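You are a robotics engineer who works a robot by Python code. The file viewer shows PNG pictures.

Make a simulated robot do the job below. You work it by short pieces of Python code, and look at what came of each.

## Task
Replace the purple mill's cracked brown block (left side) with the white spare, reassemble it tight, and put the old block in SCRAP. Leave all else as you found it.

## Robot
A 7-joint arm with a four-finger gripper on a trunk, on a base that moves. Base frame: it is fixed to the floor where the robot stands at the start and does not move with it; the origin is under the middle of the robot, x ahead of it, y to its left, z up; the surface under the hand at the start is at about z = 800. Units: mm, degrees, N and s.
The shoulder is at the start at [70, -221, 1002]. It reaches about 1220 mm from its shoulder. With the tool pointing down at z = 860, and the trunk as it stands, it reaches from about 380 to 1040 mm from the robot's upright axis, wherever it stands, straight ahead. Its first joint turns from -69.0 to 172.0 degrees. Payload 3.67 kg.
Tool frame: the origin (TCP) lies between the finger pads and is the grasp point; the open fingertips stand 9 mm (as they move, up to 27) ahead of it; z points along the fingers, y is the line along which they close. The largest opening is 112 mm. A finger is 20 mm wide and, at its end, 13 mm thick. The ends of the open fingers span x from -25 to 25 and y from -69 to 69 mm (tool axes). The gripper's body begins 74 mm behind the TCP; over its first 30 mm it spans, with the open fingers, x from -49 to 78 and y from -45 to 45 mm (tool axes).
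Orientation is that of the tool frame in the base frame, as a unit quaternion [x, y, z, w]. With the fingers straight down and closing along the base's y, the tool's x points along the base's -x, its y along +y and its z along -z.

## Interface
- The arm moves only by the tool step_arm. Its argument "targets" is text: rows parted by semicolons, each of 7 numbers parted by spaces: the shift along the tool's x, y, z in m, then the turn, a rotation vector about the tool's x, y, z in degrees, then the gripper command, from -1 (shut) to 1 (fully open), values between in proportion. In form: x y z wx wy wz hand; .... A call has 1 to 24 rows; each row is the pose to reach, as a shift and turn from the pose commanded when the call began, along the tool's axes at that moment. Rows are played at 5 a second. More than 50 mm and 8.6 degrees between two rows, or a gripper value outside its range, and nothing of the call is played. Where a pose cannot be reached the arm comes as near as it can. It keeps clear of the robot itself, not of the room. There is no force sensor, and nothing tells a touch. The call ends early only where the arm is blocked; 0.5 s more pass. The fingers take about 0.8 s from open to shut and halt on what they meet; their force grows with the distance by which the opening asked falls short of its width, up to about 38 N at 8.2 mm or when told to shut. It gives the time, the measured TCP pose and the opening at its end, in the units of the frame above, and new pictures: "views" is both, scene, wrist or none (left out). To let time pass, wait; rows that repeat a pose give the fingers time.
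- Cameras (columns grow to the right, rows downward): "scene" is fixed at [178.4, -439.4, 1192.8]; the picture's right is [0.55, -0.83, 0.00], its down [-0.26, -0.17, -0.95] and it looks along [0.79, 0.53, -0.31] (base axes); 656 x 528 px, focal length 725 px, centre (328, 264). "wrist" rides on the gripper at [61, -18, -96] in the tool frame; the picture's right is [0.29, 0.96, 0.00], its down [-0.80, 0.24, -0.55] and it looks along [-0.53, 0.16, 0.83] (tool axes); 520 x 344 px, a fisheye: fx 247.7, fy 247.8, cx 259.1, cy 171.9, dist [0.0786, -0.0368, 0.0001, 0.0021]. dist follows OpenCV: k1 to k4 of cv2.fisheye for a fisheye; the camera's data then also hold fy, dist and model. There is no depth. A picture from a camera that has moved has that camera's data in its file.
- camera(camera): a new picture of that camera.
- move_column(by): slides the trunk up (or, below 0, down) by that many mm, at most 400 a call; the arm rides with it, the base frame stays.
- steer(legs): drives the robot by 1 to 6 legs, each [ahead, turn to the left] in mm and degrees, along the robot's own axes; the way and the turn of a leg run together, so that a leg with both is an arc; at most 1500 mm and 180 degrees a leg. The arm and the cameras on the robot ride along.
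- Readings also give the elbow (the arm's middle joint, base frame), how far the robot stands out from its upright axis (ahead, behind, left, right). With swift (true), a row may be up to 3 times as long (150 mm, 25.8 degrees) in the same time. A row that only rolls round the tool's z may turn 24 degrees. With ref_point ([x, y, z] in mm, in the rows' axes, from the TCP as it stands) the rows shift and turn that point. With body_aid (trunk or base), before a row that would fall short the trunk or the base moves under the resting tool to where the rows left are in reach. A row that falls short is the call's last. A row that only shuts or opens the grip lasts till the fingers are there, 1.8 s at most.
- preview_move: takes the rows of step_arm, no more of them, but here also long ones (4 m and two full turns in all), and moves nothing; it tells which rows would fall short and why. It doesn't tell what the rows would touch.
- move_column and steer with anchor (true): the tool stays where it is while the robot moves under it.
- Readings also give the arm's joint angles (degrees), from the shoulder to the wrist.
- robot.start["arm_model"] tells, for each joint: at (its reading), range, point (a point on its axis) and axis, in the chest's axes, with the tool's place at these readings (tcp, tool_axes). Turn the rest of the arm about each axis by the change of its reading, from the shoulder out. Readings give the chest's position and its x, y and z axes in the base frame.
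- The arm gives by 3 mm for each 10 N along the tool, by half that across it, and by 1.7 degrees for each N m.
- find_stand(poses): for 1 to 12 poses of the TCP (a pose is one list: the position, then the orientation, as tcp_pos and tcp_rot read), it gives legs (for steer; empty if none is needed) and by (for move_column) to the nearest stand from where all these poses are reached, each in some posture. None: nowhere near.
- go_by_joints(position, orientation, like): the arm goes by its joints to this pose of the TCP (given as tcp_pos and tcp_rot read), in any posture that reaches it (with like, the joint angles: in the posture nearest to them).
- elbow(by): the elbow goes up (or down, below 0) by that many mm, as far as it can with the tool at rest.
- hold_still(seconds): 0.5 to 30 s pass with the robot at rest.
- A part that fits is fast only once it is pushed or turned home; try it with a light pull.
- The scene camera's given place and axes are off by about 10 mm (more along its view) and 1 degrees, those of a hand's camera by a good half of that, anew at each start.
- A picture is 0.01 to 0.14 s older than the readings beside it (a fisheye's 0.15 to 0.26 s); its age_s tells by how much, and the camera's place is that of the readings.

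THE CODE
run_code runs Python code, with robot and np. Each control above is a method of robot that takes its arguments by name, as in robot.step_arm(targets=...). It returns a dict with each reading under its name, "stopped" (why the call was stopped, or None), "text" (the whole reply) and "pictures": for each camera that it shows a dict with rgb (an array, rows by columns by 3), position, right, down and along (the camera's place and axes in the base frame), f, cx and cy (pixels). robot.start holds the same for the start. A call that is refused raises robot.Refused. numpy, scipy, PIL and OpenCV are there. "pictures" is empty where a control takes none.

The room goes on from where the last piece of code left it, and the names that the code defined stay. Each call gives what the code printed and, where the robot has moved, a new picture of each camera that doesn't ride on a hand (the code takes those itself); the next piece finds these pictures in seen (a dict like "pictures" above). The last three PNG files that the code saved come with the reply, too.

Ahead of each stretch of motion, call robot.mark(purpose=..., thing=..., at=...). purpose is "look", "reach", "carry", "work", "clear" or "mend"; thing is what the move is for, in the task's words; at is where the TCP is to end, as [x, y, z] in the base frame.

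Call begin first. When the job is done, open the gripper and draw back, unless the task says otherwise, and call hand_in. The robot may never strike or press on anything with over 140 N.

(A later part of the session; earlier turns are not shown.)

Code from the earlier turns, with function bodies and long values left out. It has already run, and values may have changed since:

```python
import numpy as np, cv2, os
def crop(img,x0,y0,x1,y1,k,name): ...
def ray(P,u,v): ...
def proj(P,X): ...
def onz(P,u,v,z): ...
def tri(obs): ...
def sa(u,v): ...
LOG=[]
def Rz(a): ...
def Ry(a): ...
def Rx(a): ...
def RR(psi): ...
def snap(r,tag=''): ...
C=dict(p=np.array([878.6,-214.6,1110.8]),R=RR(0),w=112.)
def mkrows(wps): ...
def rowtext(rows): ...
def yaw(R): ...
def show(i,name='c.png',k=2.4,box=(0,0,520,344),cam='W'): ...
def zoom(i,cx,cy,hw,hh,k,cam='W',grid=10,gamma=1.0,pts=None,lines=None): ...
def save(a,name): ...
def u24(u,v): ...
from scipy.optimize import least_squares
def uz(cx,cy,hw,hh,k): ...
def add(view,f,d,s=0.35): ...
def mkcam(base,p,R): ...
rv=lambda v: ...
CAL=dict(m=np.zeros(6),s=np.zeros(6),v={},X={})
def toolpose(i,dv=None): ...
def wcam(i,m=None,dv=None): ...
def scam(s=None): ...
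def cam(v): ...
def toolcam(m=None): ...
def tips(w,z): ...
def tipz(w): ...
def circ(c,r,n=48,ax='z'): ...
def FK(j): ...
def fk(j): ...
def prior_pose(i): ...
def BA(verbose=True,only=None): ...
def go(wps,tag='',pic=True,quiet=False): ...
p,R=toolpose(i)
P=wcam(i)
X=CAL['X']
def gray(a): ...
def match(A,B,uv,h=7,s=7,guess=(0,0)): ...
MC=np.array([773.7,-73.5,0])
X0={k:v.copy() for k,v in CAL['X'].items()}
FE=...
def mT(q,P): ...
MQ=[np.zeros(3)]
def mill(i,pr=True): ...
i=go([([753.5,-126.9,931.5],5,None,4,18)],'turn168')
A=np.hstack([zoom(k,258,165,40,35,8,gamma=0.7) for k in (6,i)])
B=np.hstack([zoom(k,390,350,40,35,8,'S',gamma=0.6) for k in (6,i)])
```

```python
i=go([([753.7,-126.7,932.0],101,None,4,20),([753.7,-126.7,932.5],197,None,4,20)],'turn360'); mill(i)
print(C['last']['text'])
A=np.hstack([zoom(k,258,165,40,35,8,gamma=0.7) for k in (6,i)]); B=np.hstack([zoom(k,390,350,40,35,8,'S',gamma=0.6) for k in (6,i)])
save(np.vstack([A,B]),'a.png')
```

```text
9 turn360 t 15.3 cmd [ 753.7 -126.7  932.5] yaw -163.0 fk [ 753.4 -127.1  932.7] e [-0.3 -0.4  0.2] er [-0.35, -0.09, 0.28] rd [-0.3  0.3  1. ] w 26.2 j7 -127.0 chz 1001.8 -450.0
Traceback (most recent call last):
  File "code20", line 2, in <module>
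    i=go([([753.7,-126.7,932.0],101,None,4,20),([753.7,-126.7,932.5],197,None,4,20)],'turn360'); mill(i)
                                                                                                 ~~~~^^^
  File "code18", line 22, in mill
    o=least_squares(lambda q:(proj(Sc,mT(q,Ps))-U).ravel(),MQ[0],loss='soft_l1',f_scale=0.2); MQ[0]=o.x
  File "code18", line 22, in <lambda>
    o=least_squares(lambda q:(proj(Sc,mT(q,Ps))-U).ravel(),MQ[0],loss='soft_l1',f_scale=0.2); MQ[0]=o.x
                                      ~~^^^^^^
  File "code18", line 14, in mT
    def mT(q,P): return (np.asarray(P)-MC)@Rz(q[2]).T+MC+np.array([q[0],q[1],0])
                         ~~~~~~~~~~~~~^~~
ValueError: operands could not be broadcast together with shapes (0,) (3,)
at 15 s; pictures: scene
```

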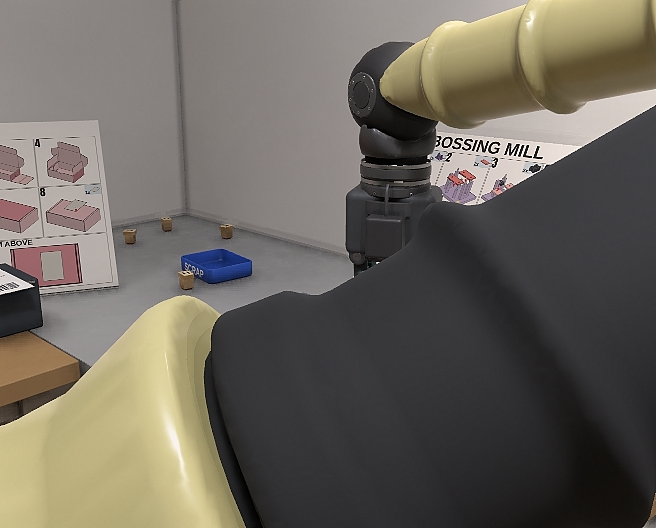

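```python
i=9
print(C['last']['text'])
def mill(i,pr=True):
    A=gray(LOG[1]['S']['rgb']);B=gray(LOG[i]['S']['rgb']); Sc=scam(); ob=[]
    for P in FE:
        uv=proj(Sc,P); d,c=match(A,B,uv,guess=proj(Sc,mT(MQ[0],P))-uv)
        if c>0.85: ob.append((P,uv+d))
    if len(ob)<4: print('mill hidden'); return MQ[0]
    Ps=np.array([o[0] for o in ob]); U=np.array([o[1] for o in ob])
    o=least_squares(lambda q:(proj(Sc,mT(q,Ps))-U).ravel(),MQ[0],loss='soft_l1',f_scale=0.2); MQ[0]=o.x
    if pr: print('mill',o.x.round(2).tolist(),'n',len(ob),'rms %.2f'%np.sqrt(np.mean(o.fun**2)))
    return o.x
A=np.hstack([zoom(k,258,165,40,35,8,gamma=0.7) for k in (6,i)]); B=np.hstack([zoom(k,290,75,53.34,50,6,gamma=0.8)[:,:640] for k in (6,i)])
save(np.vstack([A,B]),'a.png')
a=gray(LOG[6]['W']['rgb']);b=gray(LOG[9]['W']['rgb'])
for uv in [(275,44),(317,106),(336,60),(258,186),(258,172)]: print(uv,match(a,b,uv))
```

```text
time: 15.3
tcp_pos: [753.4, -126.4, 933.5]
tcp_rot: [0.989, 0.15, 0.001, 0.003]
gripper_width: 26.2
joint angles: [130.1, 43.7, 62.7, 123.7, -65.2, -77.5, -127.0]
elbow: [561.8, -557.8, 1246.6]
joints allow a turn about the tool's z of: [360.0, -50.0]
trunk travel left (down, up): [-450.0, 390.0]
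robot x, y, heading: [177.2, 3.7, -0.1]
stands out: [655.0, 280.0, 300.0, 649.0]
chest position: [178.4, 0.4, 1001.8]
chest axes: [[1.0, -0.0001, -0.0002], [0.0001, 1.0, 0.0005], [0.0002, -0.0005, 1.0]]
(275, 44) (array([-0.6, -0.2]), np.float32(0.9506838))
(317, 106) (array([-2.1, -0.9]), np.float32(0.7264507))
(336, 60) (array([-0.9, -0.6]), np.float32(0.97014225))
(258, 186) (array([-0.3, -0.2]), np.float32(0.9940824))
(258, 172) (array([ 0.2, -0.9]), np.float32(0.91155237))
at 15 s; pictures: a.png
```

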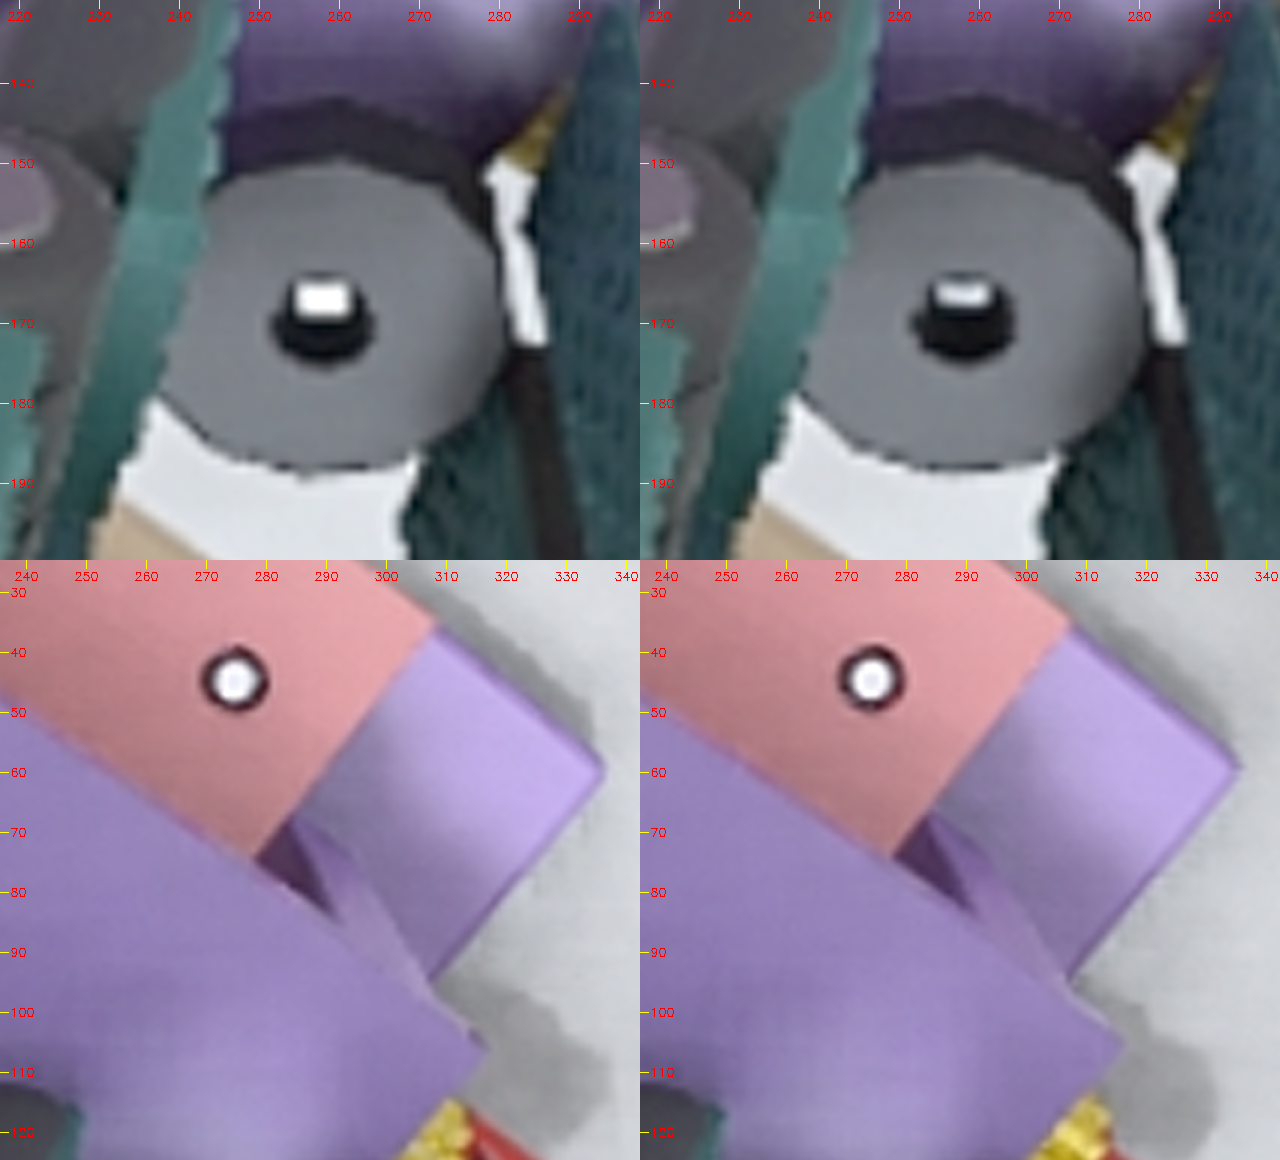

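```python
i=go([([753.7,-126.7,935.0],None,None,1.3)],'pull')
A=np.hstack([zoom(k,258,165,40,35,8,gamma=0.7) for k in (9,i)]); B=np.hstack([zoom(k,290,75,53.34,50,6,gamma=0.8)[:,:640] for k in (9,i)])
save(np.vstack([A,B]),'a.png')
a=gray(LOG[9]['W']['rgb']);b=gray(LOG[i]['W']['rgb'])
for uv in [(275,44),(317,106),(336,60),(258,186),(258,172)]: print(uv,match(a,b,uv))
```

```text
10 pull t 15.9 cmd [ 753.7 -126.7  935. ] yaw -163.0 fk [ 753.5 -127.1  933.6] e [-0.2 -0.4 -1.4] er [-0.35, -0.19, 0.28] rd [-0.3  0.4 -1.5] w 26.2 j7 -127.0 chz 1001.6 -450.0
(275, 44) (array([ 0.2, -0. ]), np.float32(0.9888276))
(317, 106) (array([0., 0.]), np.float32(0.9858787))
(336, 60) (array([-0.2,  0.2]), np.float32(0.9949524))
(258, 186) (array([-0.,  0.]), np.float32(0.99975014))
(258, 172) (array([-0.1, -0. ]), np.float32(0.99733406))
at 16 s; pictures: scene, a.png
```

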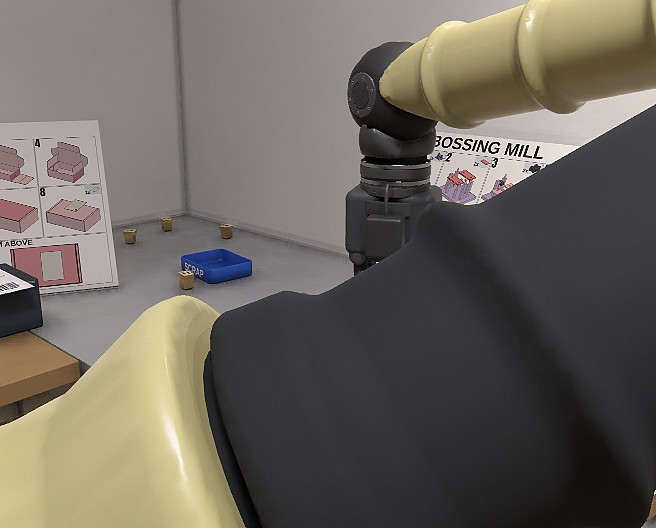

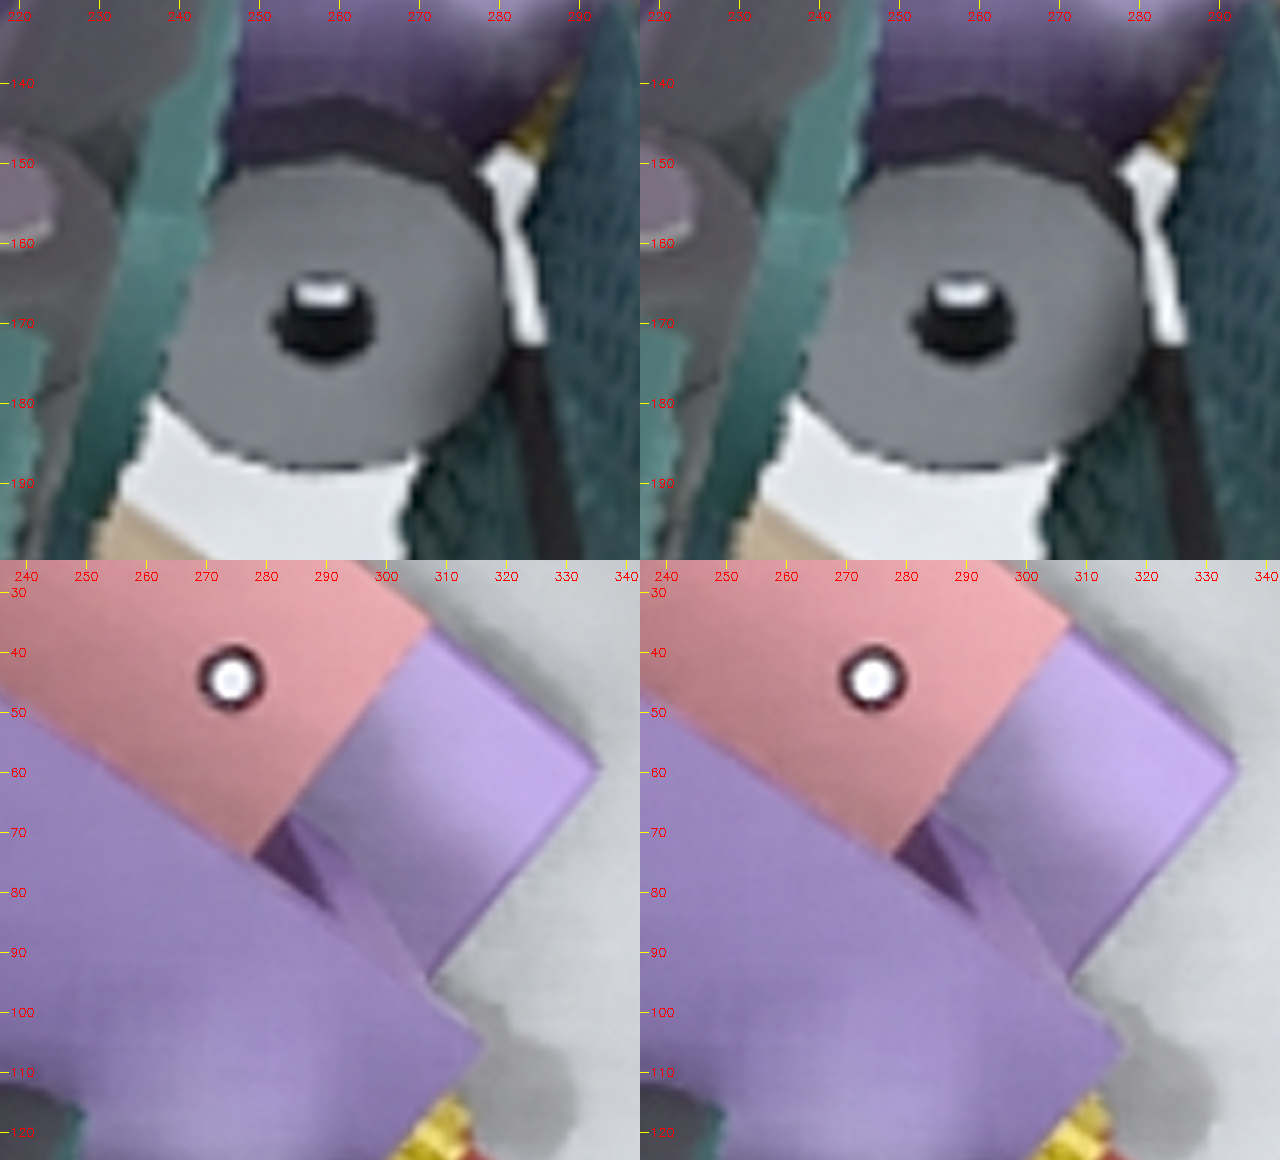

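```python
def spin(p0,p1,a0,a1,w=None,dpr=22):
    n=int(np.ceil(abs(a1-a0)/90)); p0=np.array(p0,float); p1=np.array(p1,float)
    return [(p0+(p1-p0)*(k+1)/n,a0+(a1-a0)*(k+1)/n,w,50,dpr+0.6) for k in range(n)]
nR=np.array([753.6,-126.8,0]); Z=lambda z:np.array([0,0,z])
robot.mark(purpose='work',thing="the purple mill's right nut",at=[753.5,-127.5,934])
i=go([(nR+Z(933),None,26,5),(None,None,40,5)]+spin(nR+Z(933),nR+Z(932.3),197,-163),'rewind'); mill(i)
A=np.hstack([zoom(k,390,350,40,35,8,'S',gamma=0.6) for k in (5,i)]); B=np.hstack([zoom(k,258,165,40,35,8,gamma=0.7) for k in (5,i)])
save(np.vstack([A,B]),'a.png')
print(C['last']['joint angles'])
```

```text
11 rewind t 20.2 cmd [ 753.6 -126.8  932.3] yaw -163.0 fk [ 754.1 -127.2  933.3] e [ 0.5 -0.4  1. ] er [0.26, 0.01, -0.07] rd [-0.4  0.4  0.9] w 39.8 j7 158.9 chz 1001.8 -450.0
mill [-0.02, -0.03, 0.07] n 10 rms 0.10
[166.0, -11.7, 4.7, 123.6, 15.6, -42.3, 158.9]
at 20 s; pictures: scene, a.png
```

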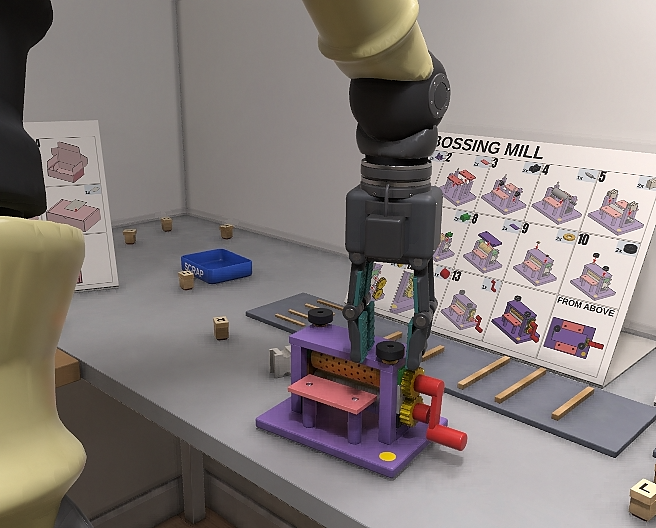

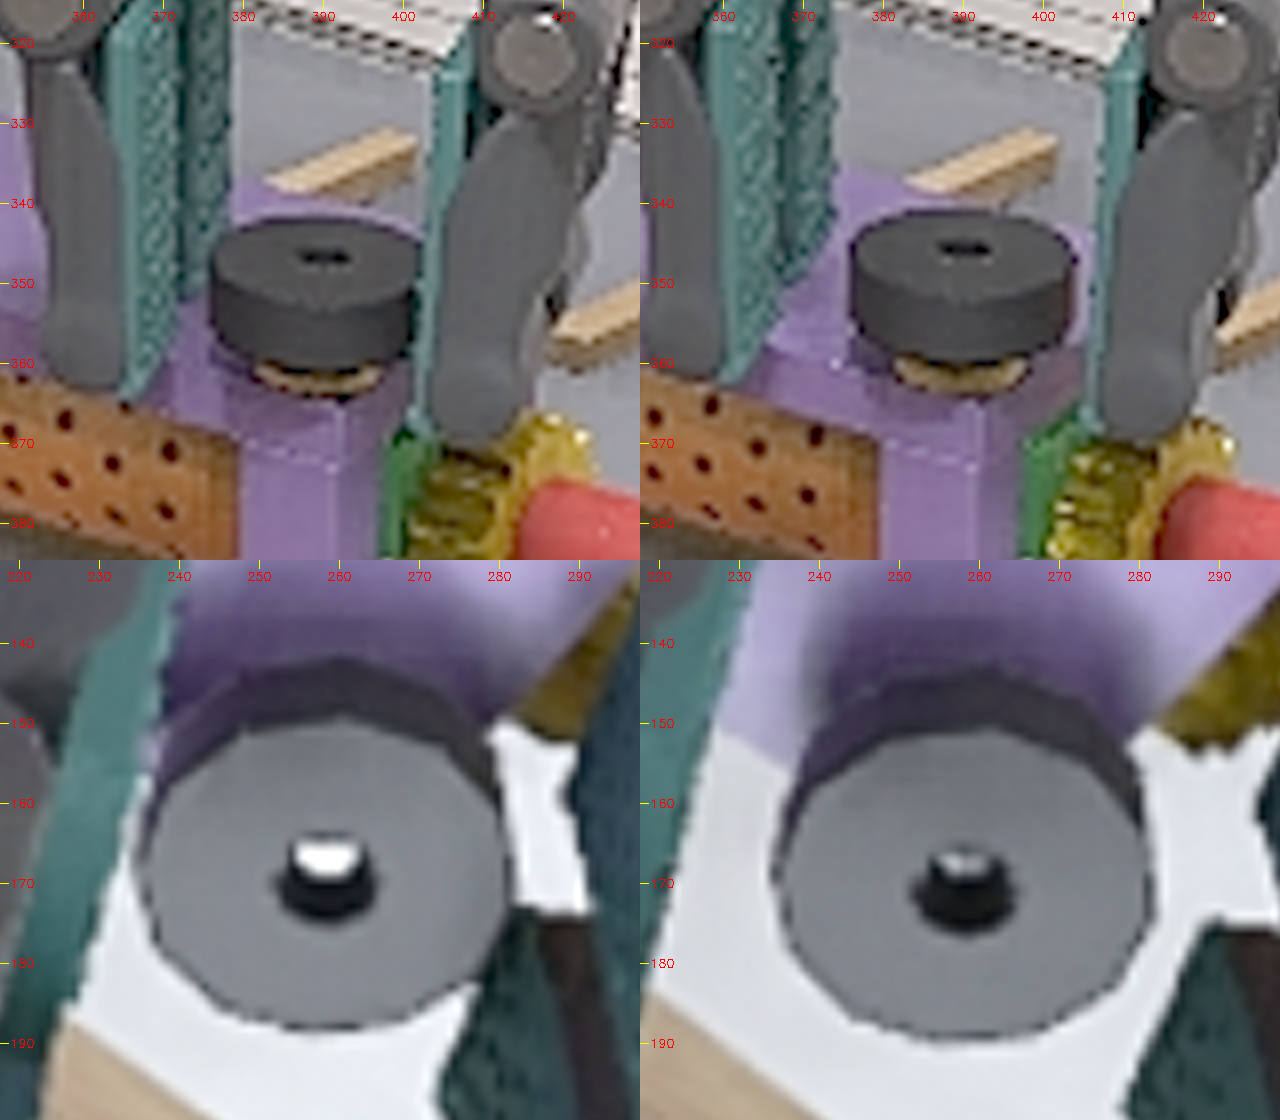

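```python
i=go([(None,None,26,5),(None,None,14,5)],'grip',pic=False)
i=go(spin(nR+Z(932.3),nR+Z(935.8),-163,197),'turn2')
def cmpw(i0,i):
    a=gray(LOG[i0]['W']['rgb']);b=gray(LOG[i]['W']['rgb'])
    for uv in [(275,44),(317,106),(336,60),(258,186)]: print(uv,match(a,b,uv))
    A=np.hstack([zoom(k,258,165,40,35,8,gamma=0.7) for k in (i0,i)]); B=np.hstack([zoom(k,290,75,53.34,50,6,gamma=0.8)[:,:640] for k in (i0,i)])
    save(np.vstack([A,B]),'a.png')
cmpw(9,i)
```

```text
None grip t 21.1 cmd [ 753.6 -126.8  932.3] yaw -163.0 fk [ 755.2 -127.3  933. ] e [ 1.6 -0.5  0.7] er [0.2, -0.08, 0.22] rd [0.3 0.5 0.7] w 26.0 j7 158.7 chz 1001.8 -450.0
12 turn2 t 24.8 cmd [ 753.6 -126.8  935.8] yaw -163.0 fk [ 755.1 -128.2  933.6] e [ 1.5 -1.4 -2.2] er [-0.07, -0.5, 0.29] rd [ 2.7 -0.5 -1.9] w 26.0 j7 -126.9 chz 1002.9 -450.0
(275, 44) (None, 0)
(317, 106) (array([-2.1, -3.9]), np.float32(0.9065485))
(336, 60) (array([-3.7, -4. ]), np.float32(0.9802105))
(258, 186) (array([-0.3,  0.9]), np.float32(0.9895935))
at 25 s; pictures: scene, a.png
```

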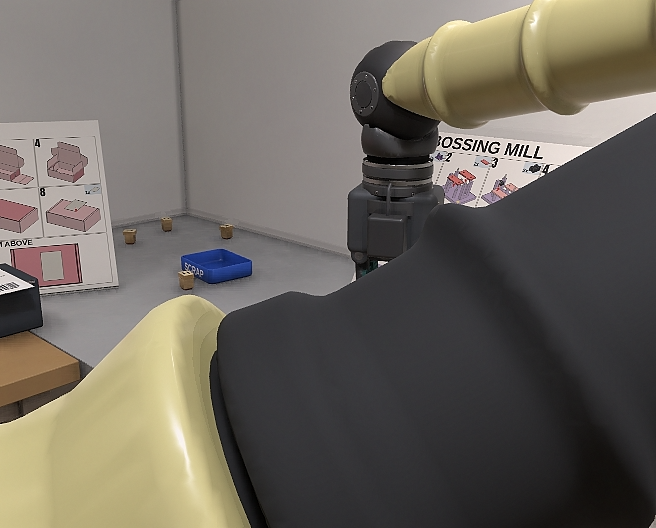

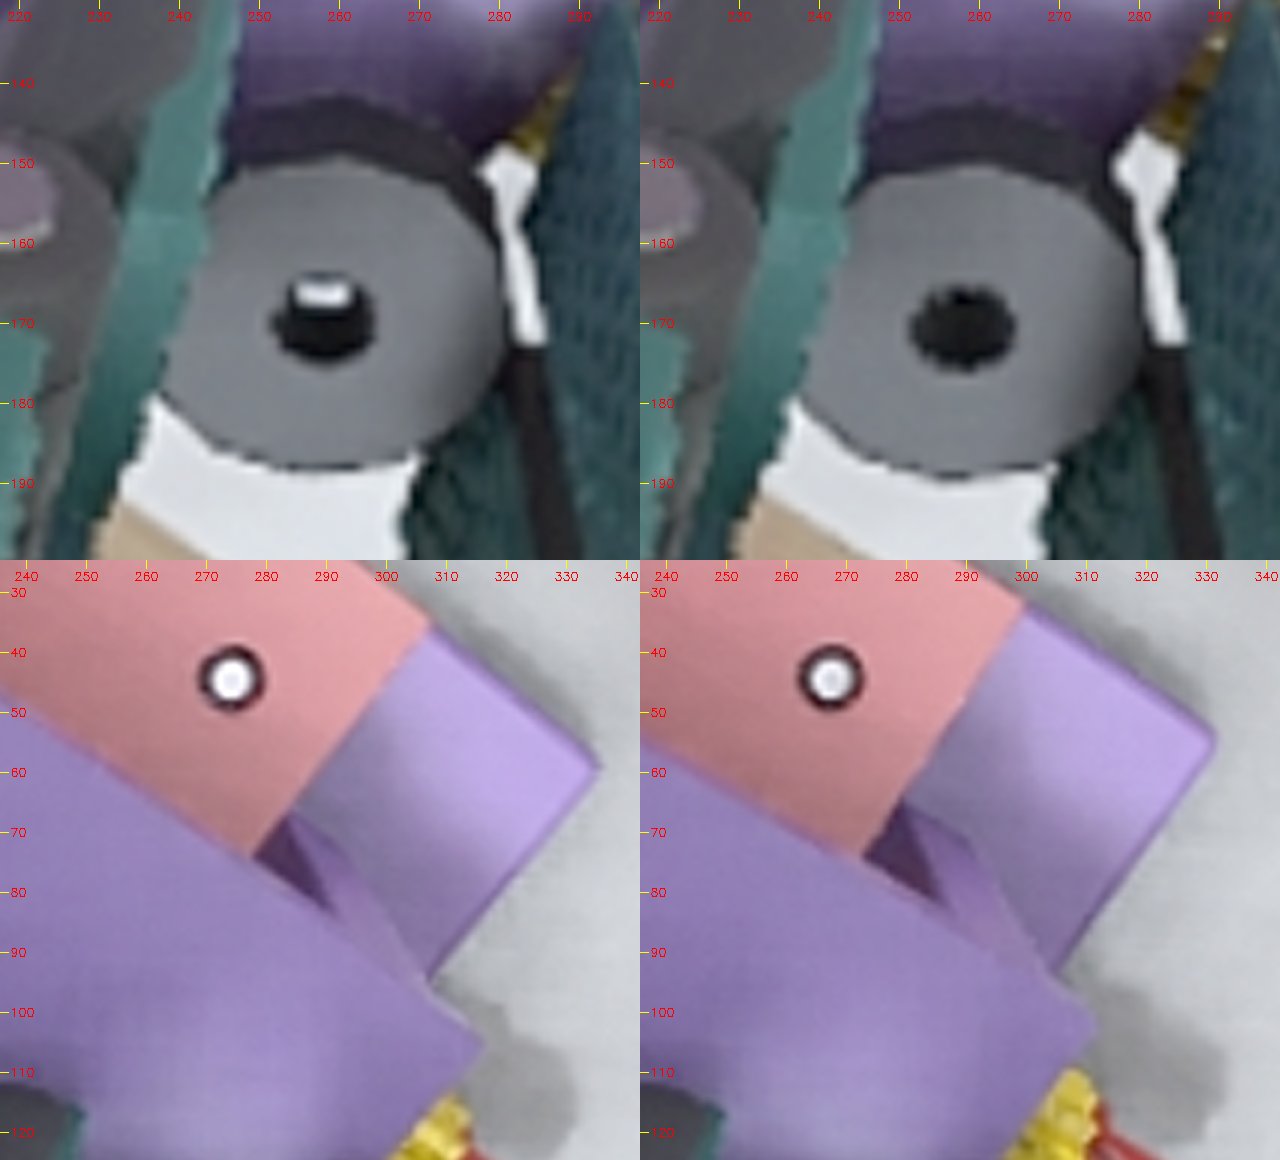

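```python
def intool(u,v,z):
    o,d=ray(toolcam(),u,v); return o+d*(z-o[2])/d[2]
print(intool(258,169.7,17.5),intool(258,170.6,17.0))
i=go([([754.6,-127.8,933.6],None,26,5),(None,None,42,5)]+spin([754.6,-127.8,933.6],[754.2,-127.3,933.3],197,-163),'rewind'); mill(i)
A=np.hstack([zoom(k,390,350,40,35,8,'S',gamma=0.6) for k in (11,i)]); B=np.hstack([zoom(k,258,165,40,35,8,gamma=0.7) for k in (11,i)])
save(np.vstack([A,B]),'a.png')
print(mT(MQ[0],X0['nutR']),match(gray(LOG[1]['S']['rgb']),gray(LOG[i]['S']['rgb']),(390,346),h=5))
```

```text
[-0.9 -0.4 17.5] [-1.2 -0.4 17. ]
13 rewind t 29.6 cmd [ 754.2 -127.3  933.3] yaw -163.0 fk [ 754.8 -126.8  934. ] e [0.6 0.5 0.7] er [0.3, -0.05, 0.15] rd [0.1 1.8 0.2] w 42.0 j7 160.7 chz 1002.4 -450.0
mill [0.44, -0.71, 0.67] n 10 rms 0.14
[ 754.6 -128.4  915.1] (array([ 1.6, -2.2]), np.float32(0.931203))
at 30 s; pictures: scene, a.png
```

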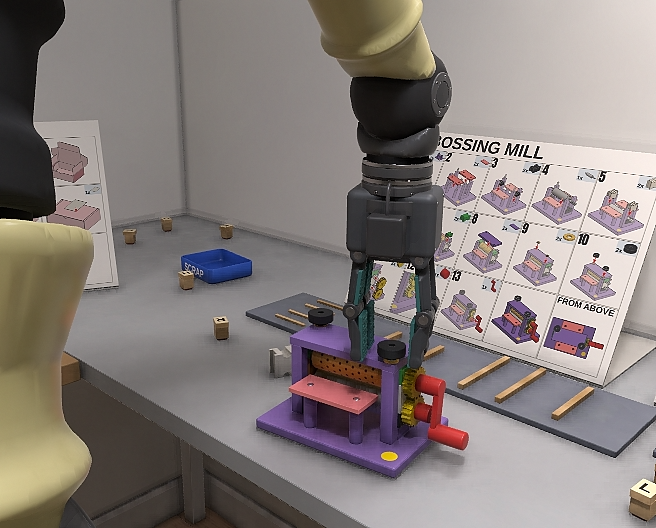

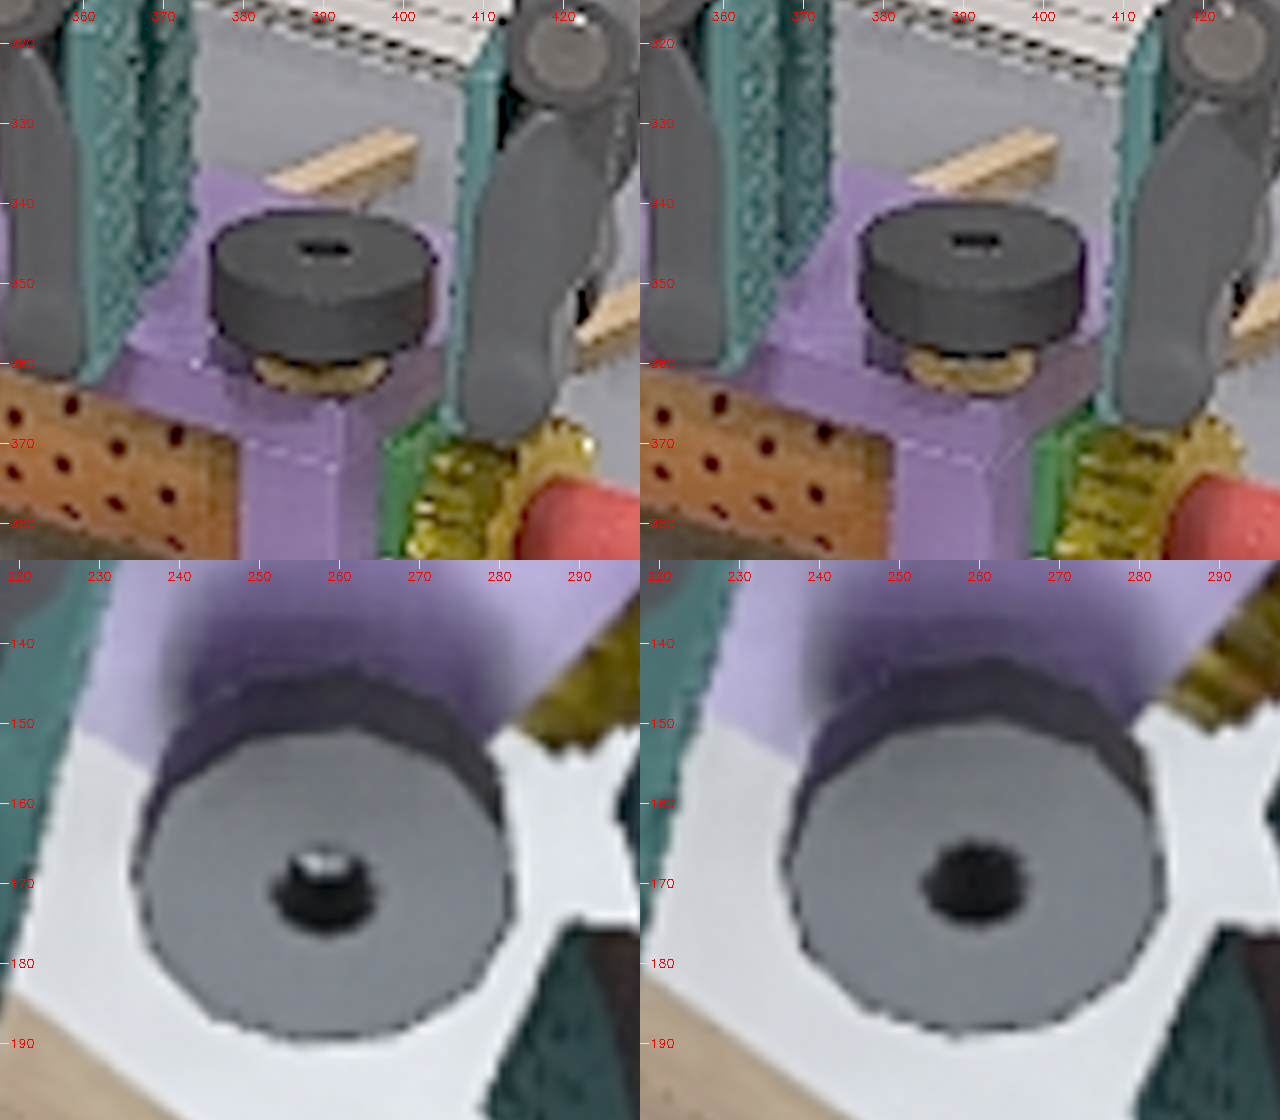

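```python
r=robot.hold_still(seconds=0.5); i=snap(r,'held'); print(r['time'],fk(r['joint angles'])[0],r['joint angles'],LOG[13]['j'])
a=gray(LOG[13]['W']['rgb']);b=gray(LOG[i]['W']['rgb'])
for uv in [(275,44),(317,106),(336,60),(258,186),(258,170)]: print(uv,match(a,b,uv))
save(np.hstack([zoom(k,290,110,70,90,5,gamma=0.8) for k in (13,i)]),'a.png')
```

```text
30.1 [ 754.8 -126.8  934. ] [165.9, -10.4, 5.5, 123.5, 13.5, -42.0, 160.7] [165.9, -10.4, 5.5, 123.5, 13.5, -42.0, 160.7]
(275, 44) (array([1.5, 0.1]), np.float32(0.941516))
(317, 106) (array([1.3, 0.4]), np.float32(0.96954894))
(336, 60) (array([1.1, 0.1]), np.float32(0.9919837))
(258, 186) (array([1.5, 0.2]), np.float32(0.9909932))
(258, 170) (array([1.6, 0.3]), np.float32(0.9846826))
at 30 s; pictures: scene, a.png
```

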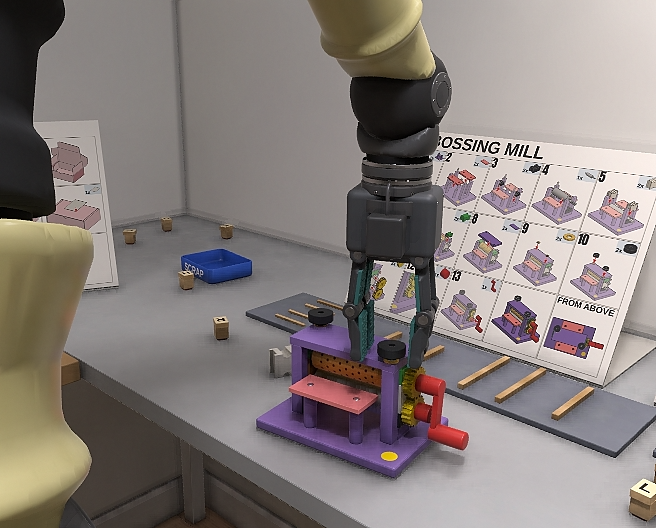

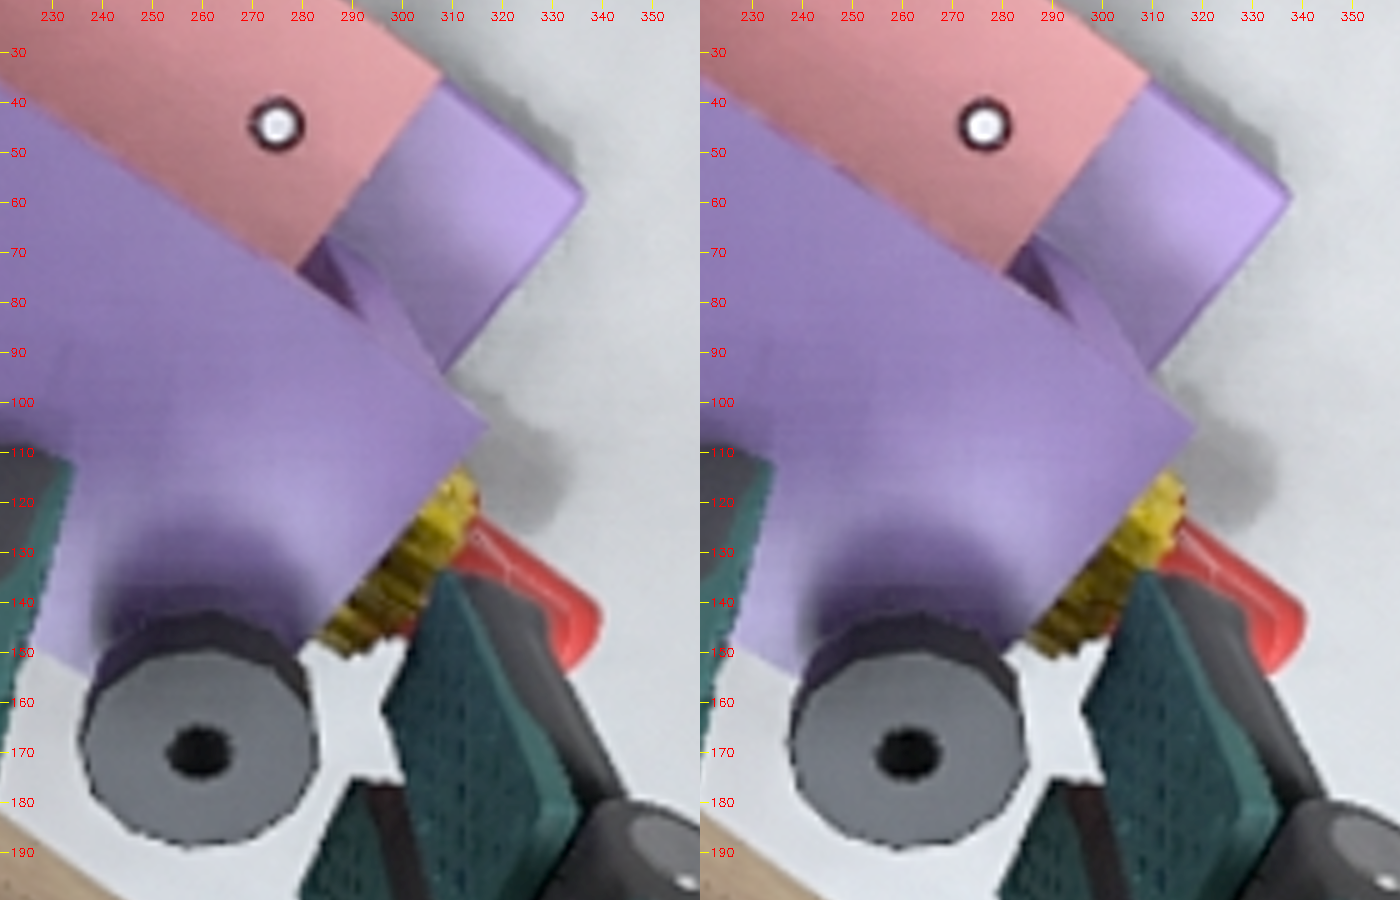

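```python
def settle(tag=''):
    r=robot.hold_still(seconds=0.5); i=snap(r,tag); LOG[i]['cp']=C['p'].copy(); LOG[i]['cR']=C['R'].copy(); C['e']=fk(r['joint angles'])[0]-C['p']; return i
def hole(i,uv,R=10):
    g=cv2.GaussianBlur(LOG[i]['W']['rgb'].astype(np.float32).mean(2),(0,0),0.6)
    u,v=int(round(uv[0])),int(round(uv[1])); a=g[v-R:v+R+1,u-R:u+R+1]; yy,xx=np.mgrid[-R:R+1,-R:R+1]
    bg=np.median(a[(xx**2+yy**2>(R-2)**2)&(xx**2+yy**2<=R*R)]); lo=a.min()
    m=(np.abs(a-bg)>0.5*(bg-lo))&(xx**2+yy**2<R*R)
    h=cv2.convexHull(np.argwhere(m)[:,::-1].astype(np.int32)); M=cv2.moments(h)
    return np.array([u-R+M['m10']/M['m00'],v-R+M['m01']/M['m00']])
uv=hole(14,(261,170)); q=intool(*uv,16.8); print(uv,q)
d=C['R']@np.array([q[0]+0.1,q[1]+0.4,0]); print(d)
p0=C['p']+d
i=go([(p0,None,30,5),(None,None,14,5)],'grip',pic=False); i=settle(); print(intool(*hole(i,(258,169)),16.8))
pc=(C['p']+np.array([0.0,0,0]))
go(spin(p0,p0+Z(1.0),-163,197),'turn3',pic=False); i0=settle()
go([(p0+Z(3.2),None,None,2)],'pull',pic=False); i=settle()
cmpw(i0,i)
```

```text
[261.2 170.4] [-0.4  1.3 16.8]
[ 0.2 -1.7  0. ]
None grip t 30.8 cmd [ 754.4 -129.   933.3] yaw -163.0 fk [ 755.1 -128.9  933.5] e [0.7 0.1 0.2] er [0.29, 0.01, 0.11] rd [1.7 1.2 1.3] w 26.2 j7 160.6 chz 1002.5 -450.0
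[-0.3 -0.4 16.8]
None turn3 t 34.9 cmd [ 754.4 -129.   934.3] yaw -163.0 fk [ 754.3 -129.   932.6] e [-0.   0.  -1.7] er [0.19, 0.07, 0.19] rd [0.2 0.9 0.5] w 24.8 j7 -127.0 chz 1002.1 -450.0
None pull t 36.0 cmd [ 754.4 -129.   936.5] yaw -163.0 fk [ 754.5 -129.   933.5] e [ 0.1  0.  -3. ] er [0.19, -0.03, 0.09] rd [ 0.2  0.9 -1.7] w 24.8 j7 -126.9 chz 1001.9 -450.0
(275, 44) (array([-0. ,  0.1]), np.float32(0.99534446))
(317, 106) (array([-0.1,  0.1]), np.float32(0.9968899))
(336, 60) (array([-0.1,  0.1]), np.float32(0.9964743))
(258, 186) (array([-0.,  0.]), np.float32(0.9997854))
at 37 s; pictures: scene, a.png
```

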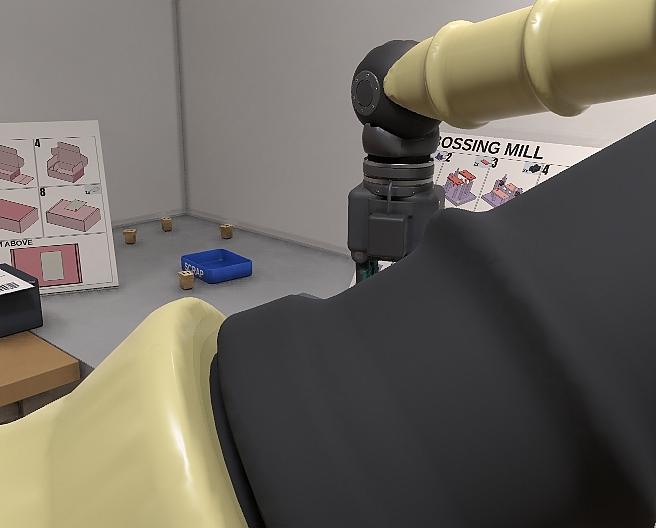

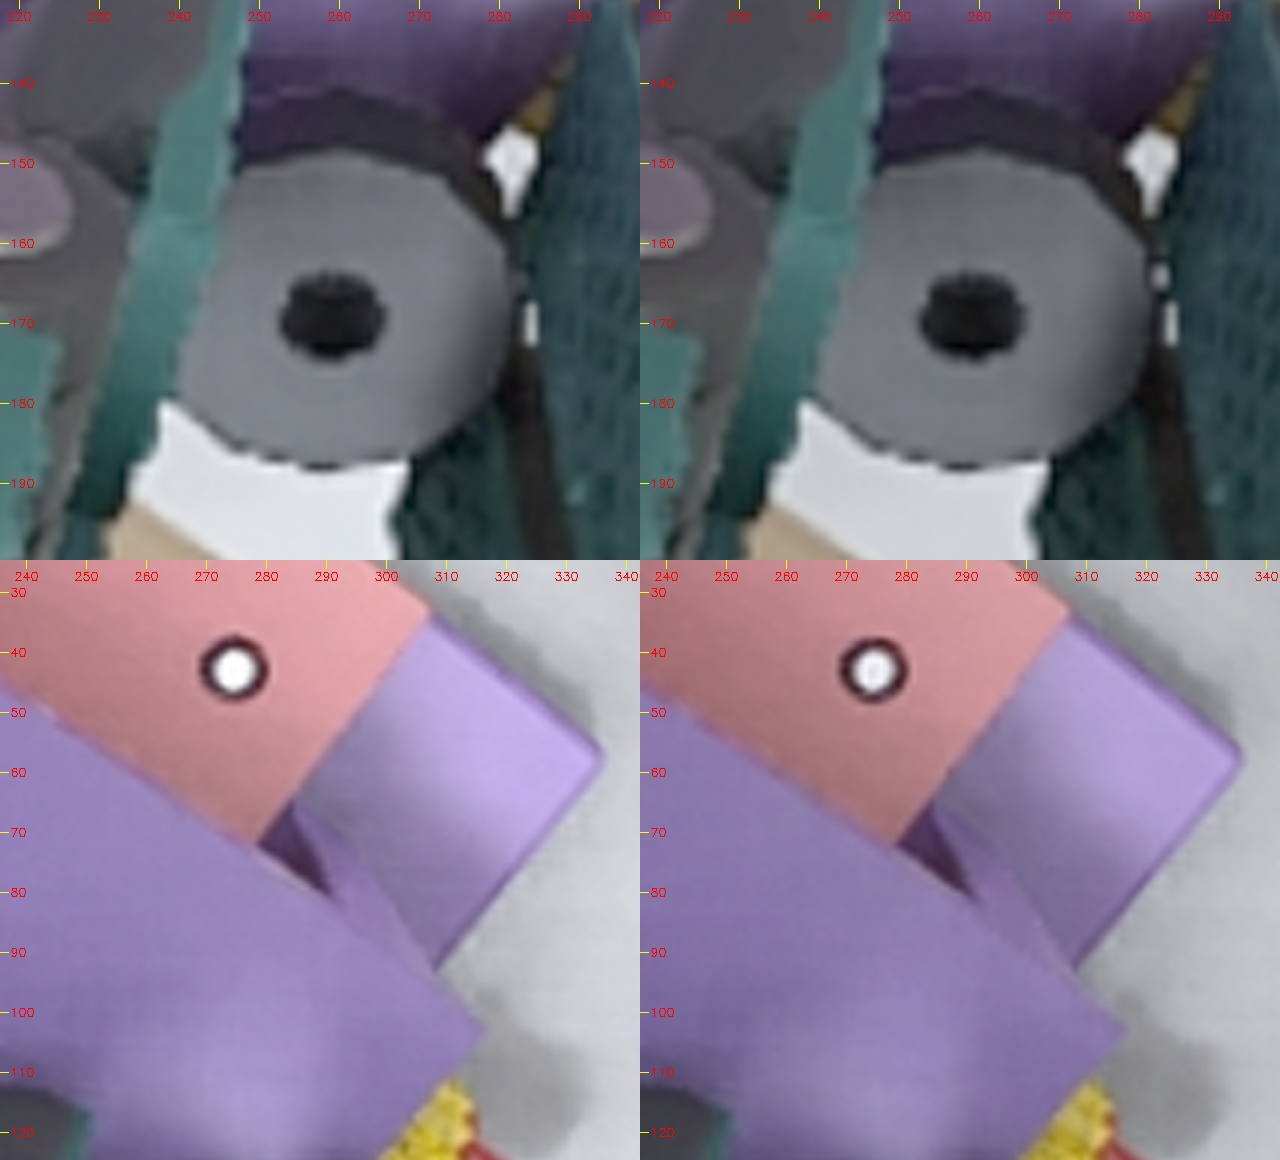

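```python
def nuth(i,name='nutR'):
    Sc=scam(); uv=proj(Sc,X0[name]); d,c=match(gray(LOG[1]['S']['rgb']),gray(LOG[i]['S']['rgb']),uv,h=5,s=12)
    if d is None: return None
    P=mT(MQ[0],X0[name]); o=least_squares(lambda z:proj(Sc,P+Z(z[0]))-(uv+d),[0.]); return round(o.x[0],2),round(float(c),2),o.fun
p1=p0+Z(1.0)
go([(p1,None,26,5),(None,None,40,5)]+spin(p1,p1,197,-163),'rewind',pic=False); i=settle(); mill(i); print(nuth(11),nuth(i))
A=np.hstack([zoom(k,390,350,40,35,8,'S',gamma=0.6) for k in (13,i)]); B=np.hstack([zoom(k,258,165,40,35,8,gamma=0.7) for k in (14,i)])
save(np.vstack([A,B]),'a.png')
```

```text
None rewind t 40.8 cmd [ 754.4 -129.   934.3] yaw -163.0 fk [ 755.1 -129.7  933.6] e [ 0.8 -0.7 -0.7] er [0.3, 0.03, -0.27] rd [2.6 0.1 0.6] w 39.7 j7 162.4 chz 1003.1 -450.0
mill [0.37, -0.76, 0.66] n 10 rms 0.13
(np.float64(0.89), 0.97, array([1.4, 0. ])) (np.float64(2.96), 0.87, array([0.2, 0. ]))
at 41 s; pictures: scene, a.png
```

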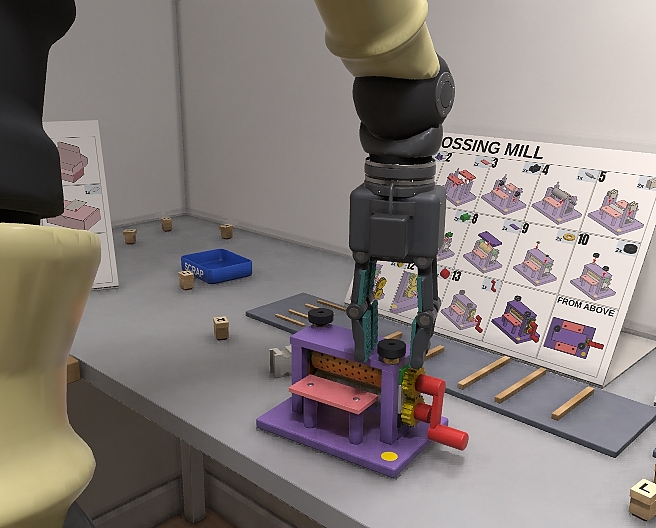

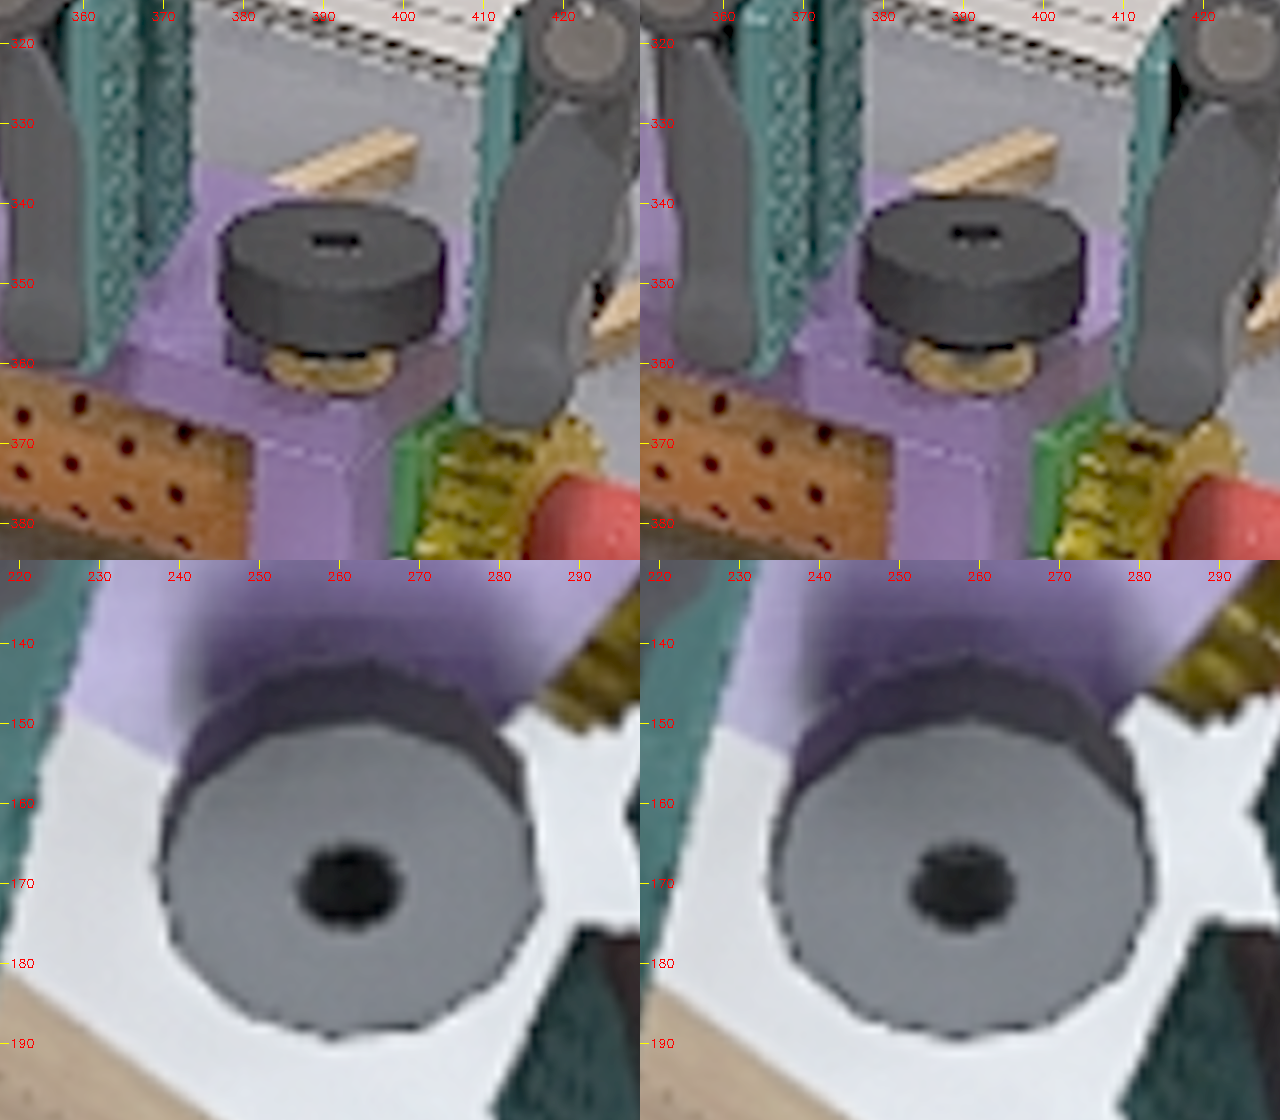

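```python
def stroke(i,ztop,a0=-163,a1=197,pull=2.5):
    # i: settled picture with open fingers round the nut; ztop: nut top below the TCP
    q=intool(*hole(i,proj(toolcam(),[0,0,ztop])),ztop); d=C['R']@np.array([q[0]+0.1,q[1]+0.4,0]); print('nut in tool',q)
    assert np.linalg.norm(d)<3
    p0=C['p']+d
    go([(p0,None,30,5),(None,None,14,5),(None,None,14,5)]+spin(p0,p0+Z(1.0),a0,a1),'turn',pic=False); i0=settle(); z0=fk(LOG[i0]['j'])[0][2]
    if not pull: return i0,None,p0+Z(1)
    go([(p0+Z(1+pull),None,None,2)],'pull',pic=False,quiet=True); i1=settle(); dz=fk(LOG[i1]['j'])[0][2]-z0
    a=gray(LOG[i0]['W']['rgb']);b=gray(LOG[i1]['W']['rgb'])
    print('pull dz %.1f'%dz,'rd %.1f'%(LOG[i1]['p'][2]-LOG[i0]['p'][2]),[match(a,b,uv)[0] for uv in [(275,44),(317,104),(200,138),(283,143)]])
    return i1,dz,p0+Z(1)
def rewind(p1,a1=197,a0=-163,name='nutR'):
    go([(p1,None,26,5),(None,None,40,5)]+spin(p1,p1,a1,a0),'rewind',pic=False); i=settle(); mill(i); print('nut height',nuth(i,name)); return i
for k in range(2):
    i,dz,p1=stroke(i,16.8)
    if dz>1.7: break
    i=rewind(p1)
A=np.hstack([zoom(k,390,350,40,35,8,'S',gamma=0.6) for k in (13,i)]); B=np.hstack([zoom(k,258,165,40,35,8,gamma=0.7) for k in (14,i)])
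save(np.vstack([A,B]),'a.png')
```

```text
nut in tool [-0.9 -0.5 16.8]
None turn t 46.0 cmd [ 753.6 -129.1  935.3] yaw -163.0 fk [ 754.7 -128.5  935.8] e [1.1 0.6 0.5] er [0.06, 0.08, 0.36] rd [1.1 0.8 0.1] w 25.0 j7 -127.1 chz 1002.7 -450.0
pull dz -0.7 rd 0.0 [array([-0.1,  0. ]), array([-0.,  0.]), array([-0., -0.]), array([-0.,  0.])]
None rewind t 51.5 cmd [ 753.6 -129.1  935.3] yaw -163.0 fk [ 754.9 -129.9  935.6] e [ 1.3 -0.8  0.3] er [0.21, -0.07, -0.18] rd [ 1.5  0.5 -0.8] w 40.5 j7 164.2 chz 1002.8 -450.0
mill [0.41, -0.76, 0.65] n 10 rms 0.14
nut height (np.float64(3.99), 0.83, array([-0., -0.]))
nut in tool [-0.5  0.  16.8]
None turn t 56.7 cmd [ 753.3 -129.6  936.3] yaw -163.0 fk [ 753.6 -129.8  936.4] e [ 0.3 -0.2  0.1] er [0.17, 0.0, 0.09] rd [1.6 2.3 1. ] w 24.6 j7 -126.7 chz 1002.9 -450.0
pull dz 2.9 rd 2.5 [array([-0.7, -0.8]), array([-1.1, -1.8]), array([ 2.1, -0.7]), array([-0.2, -1.8])]
at 58 s; pictures: scene, a.png
```

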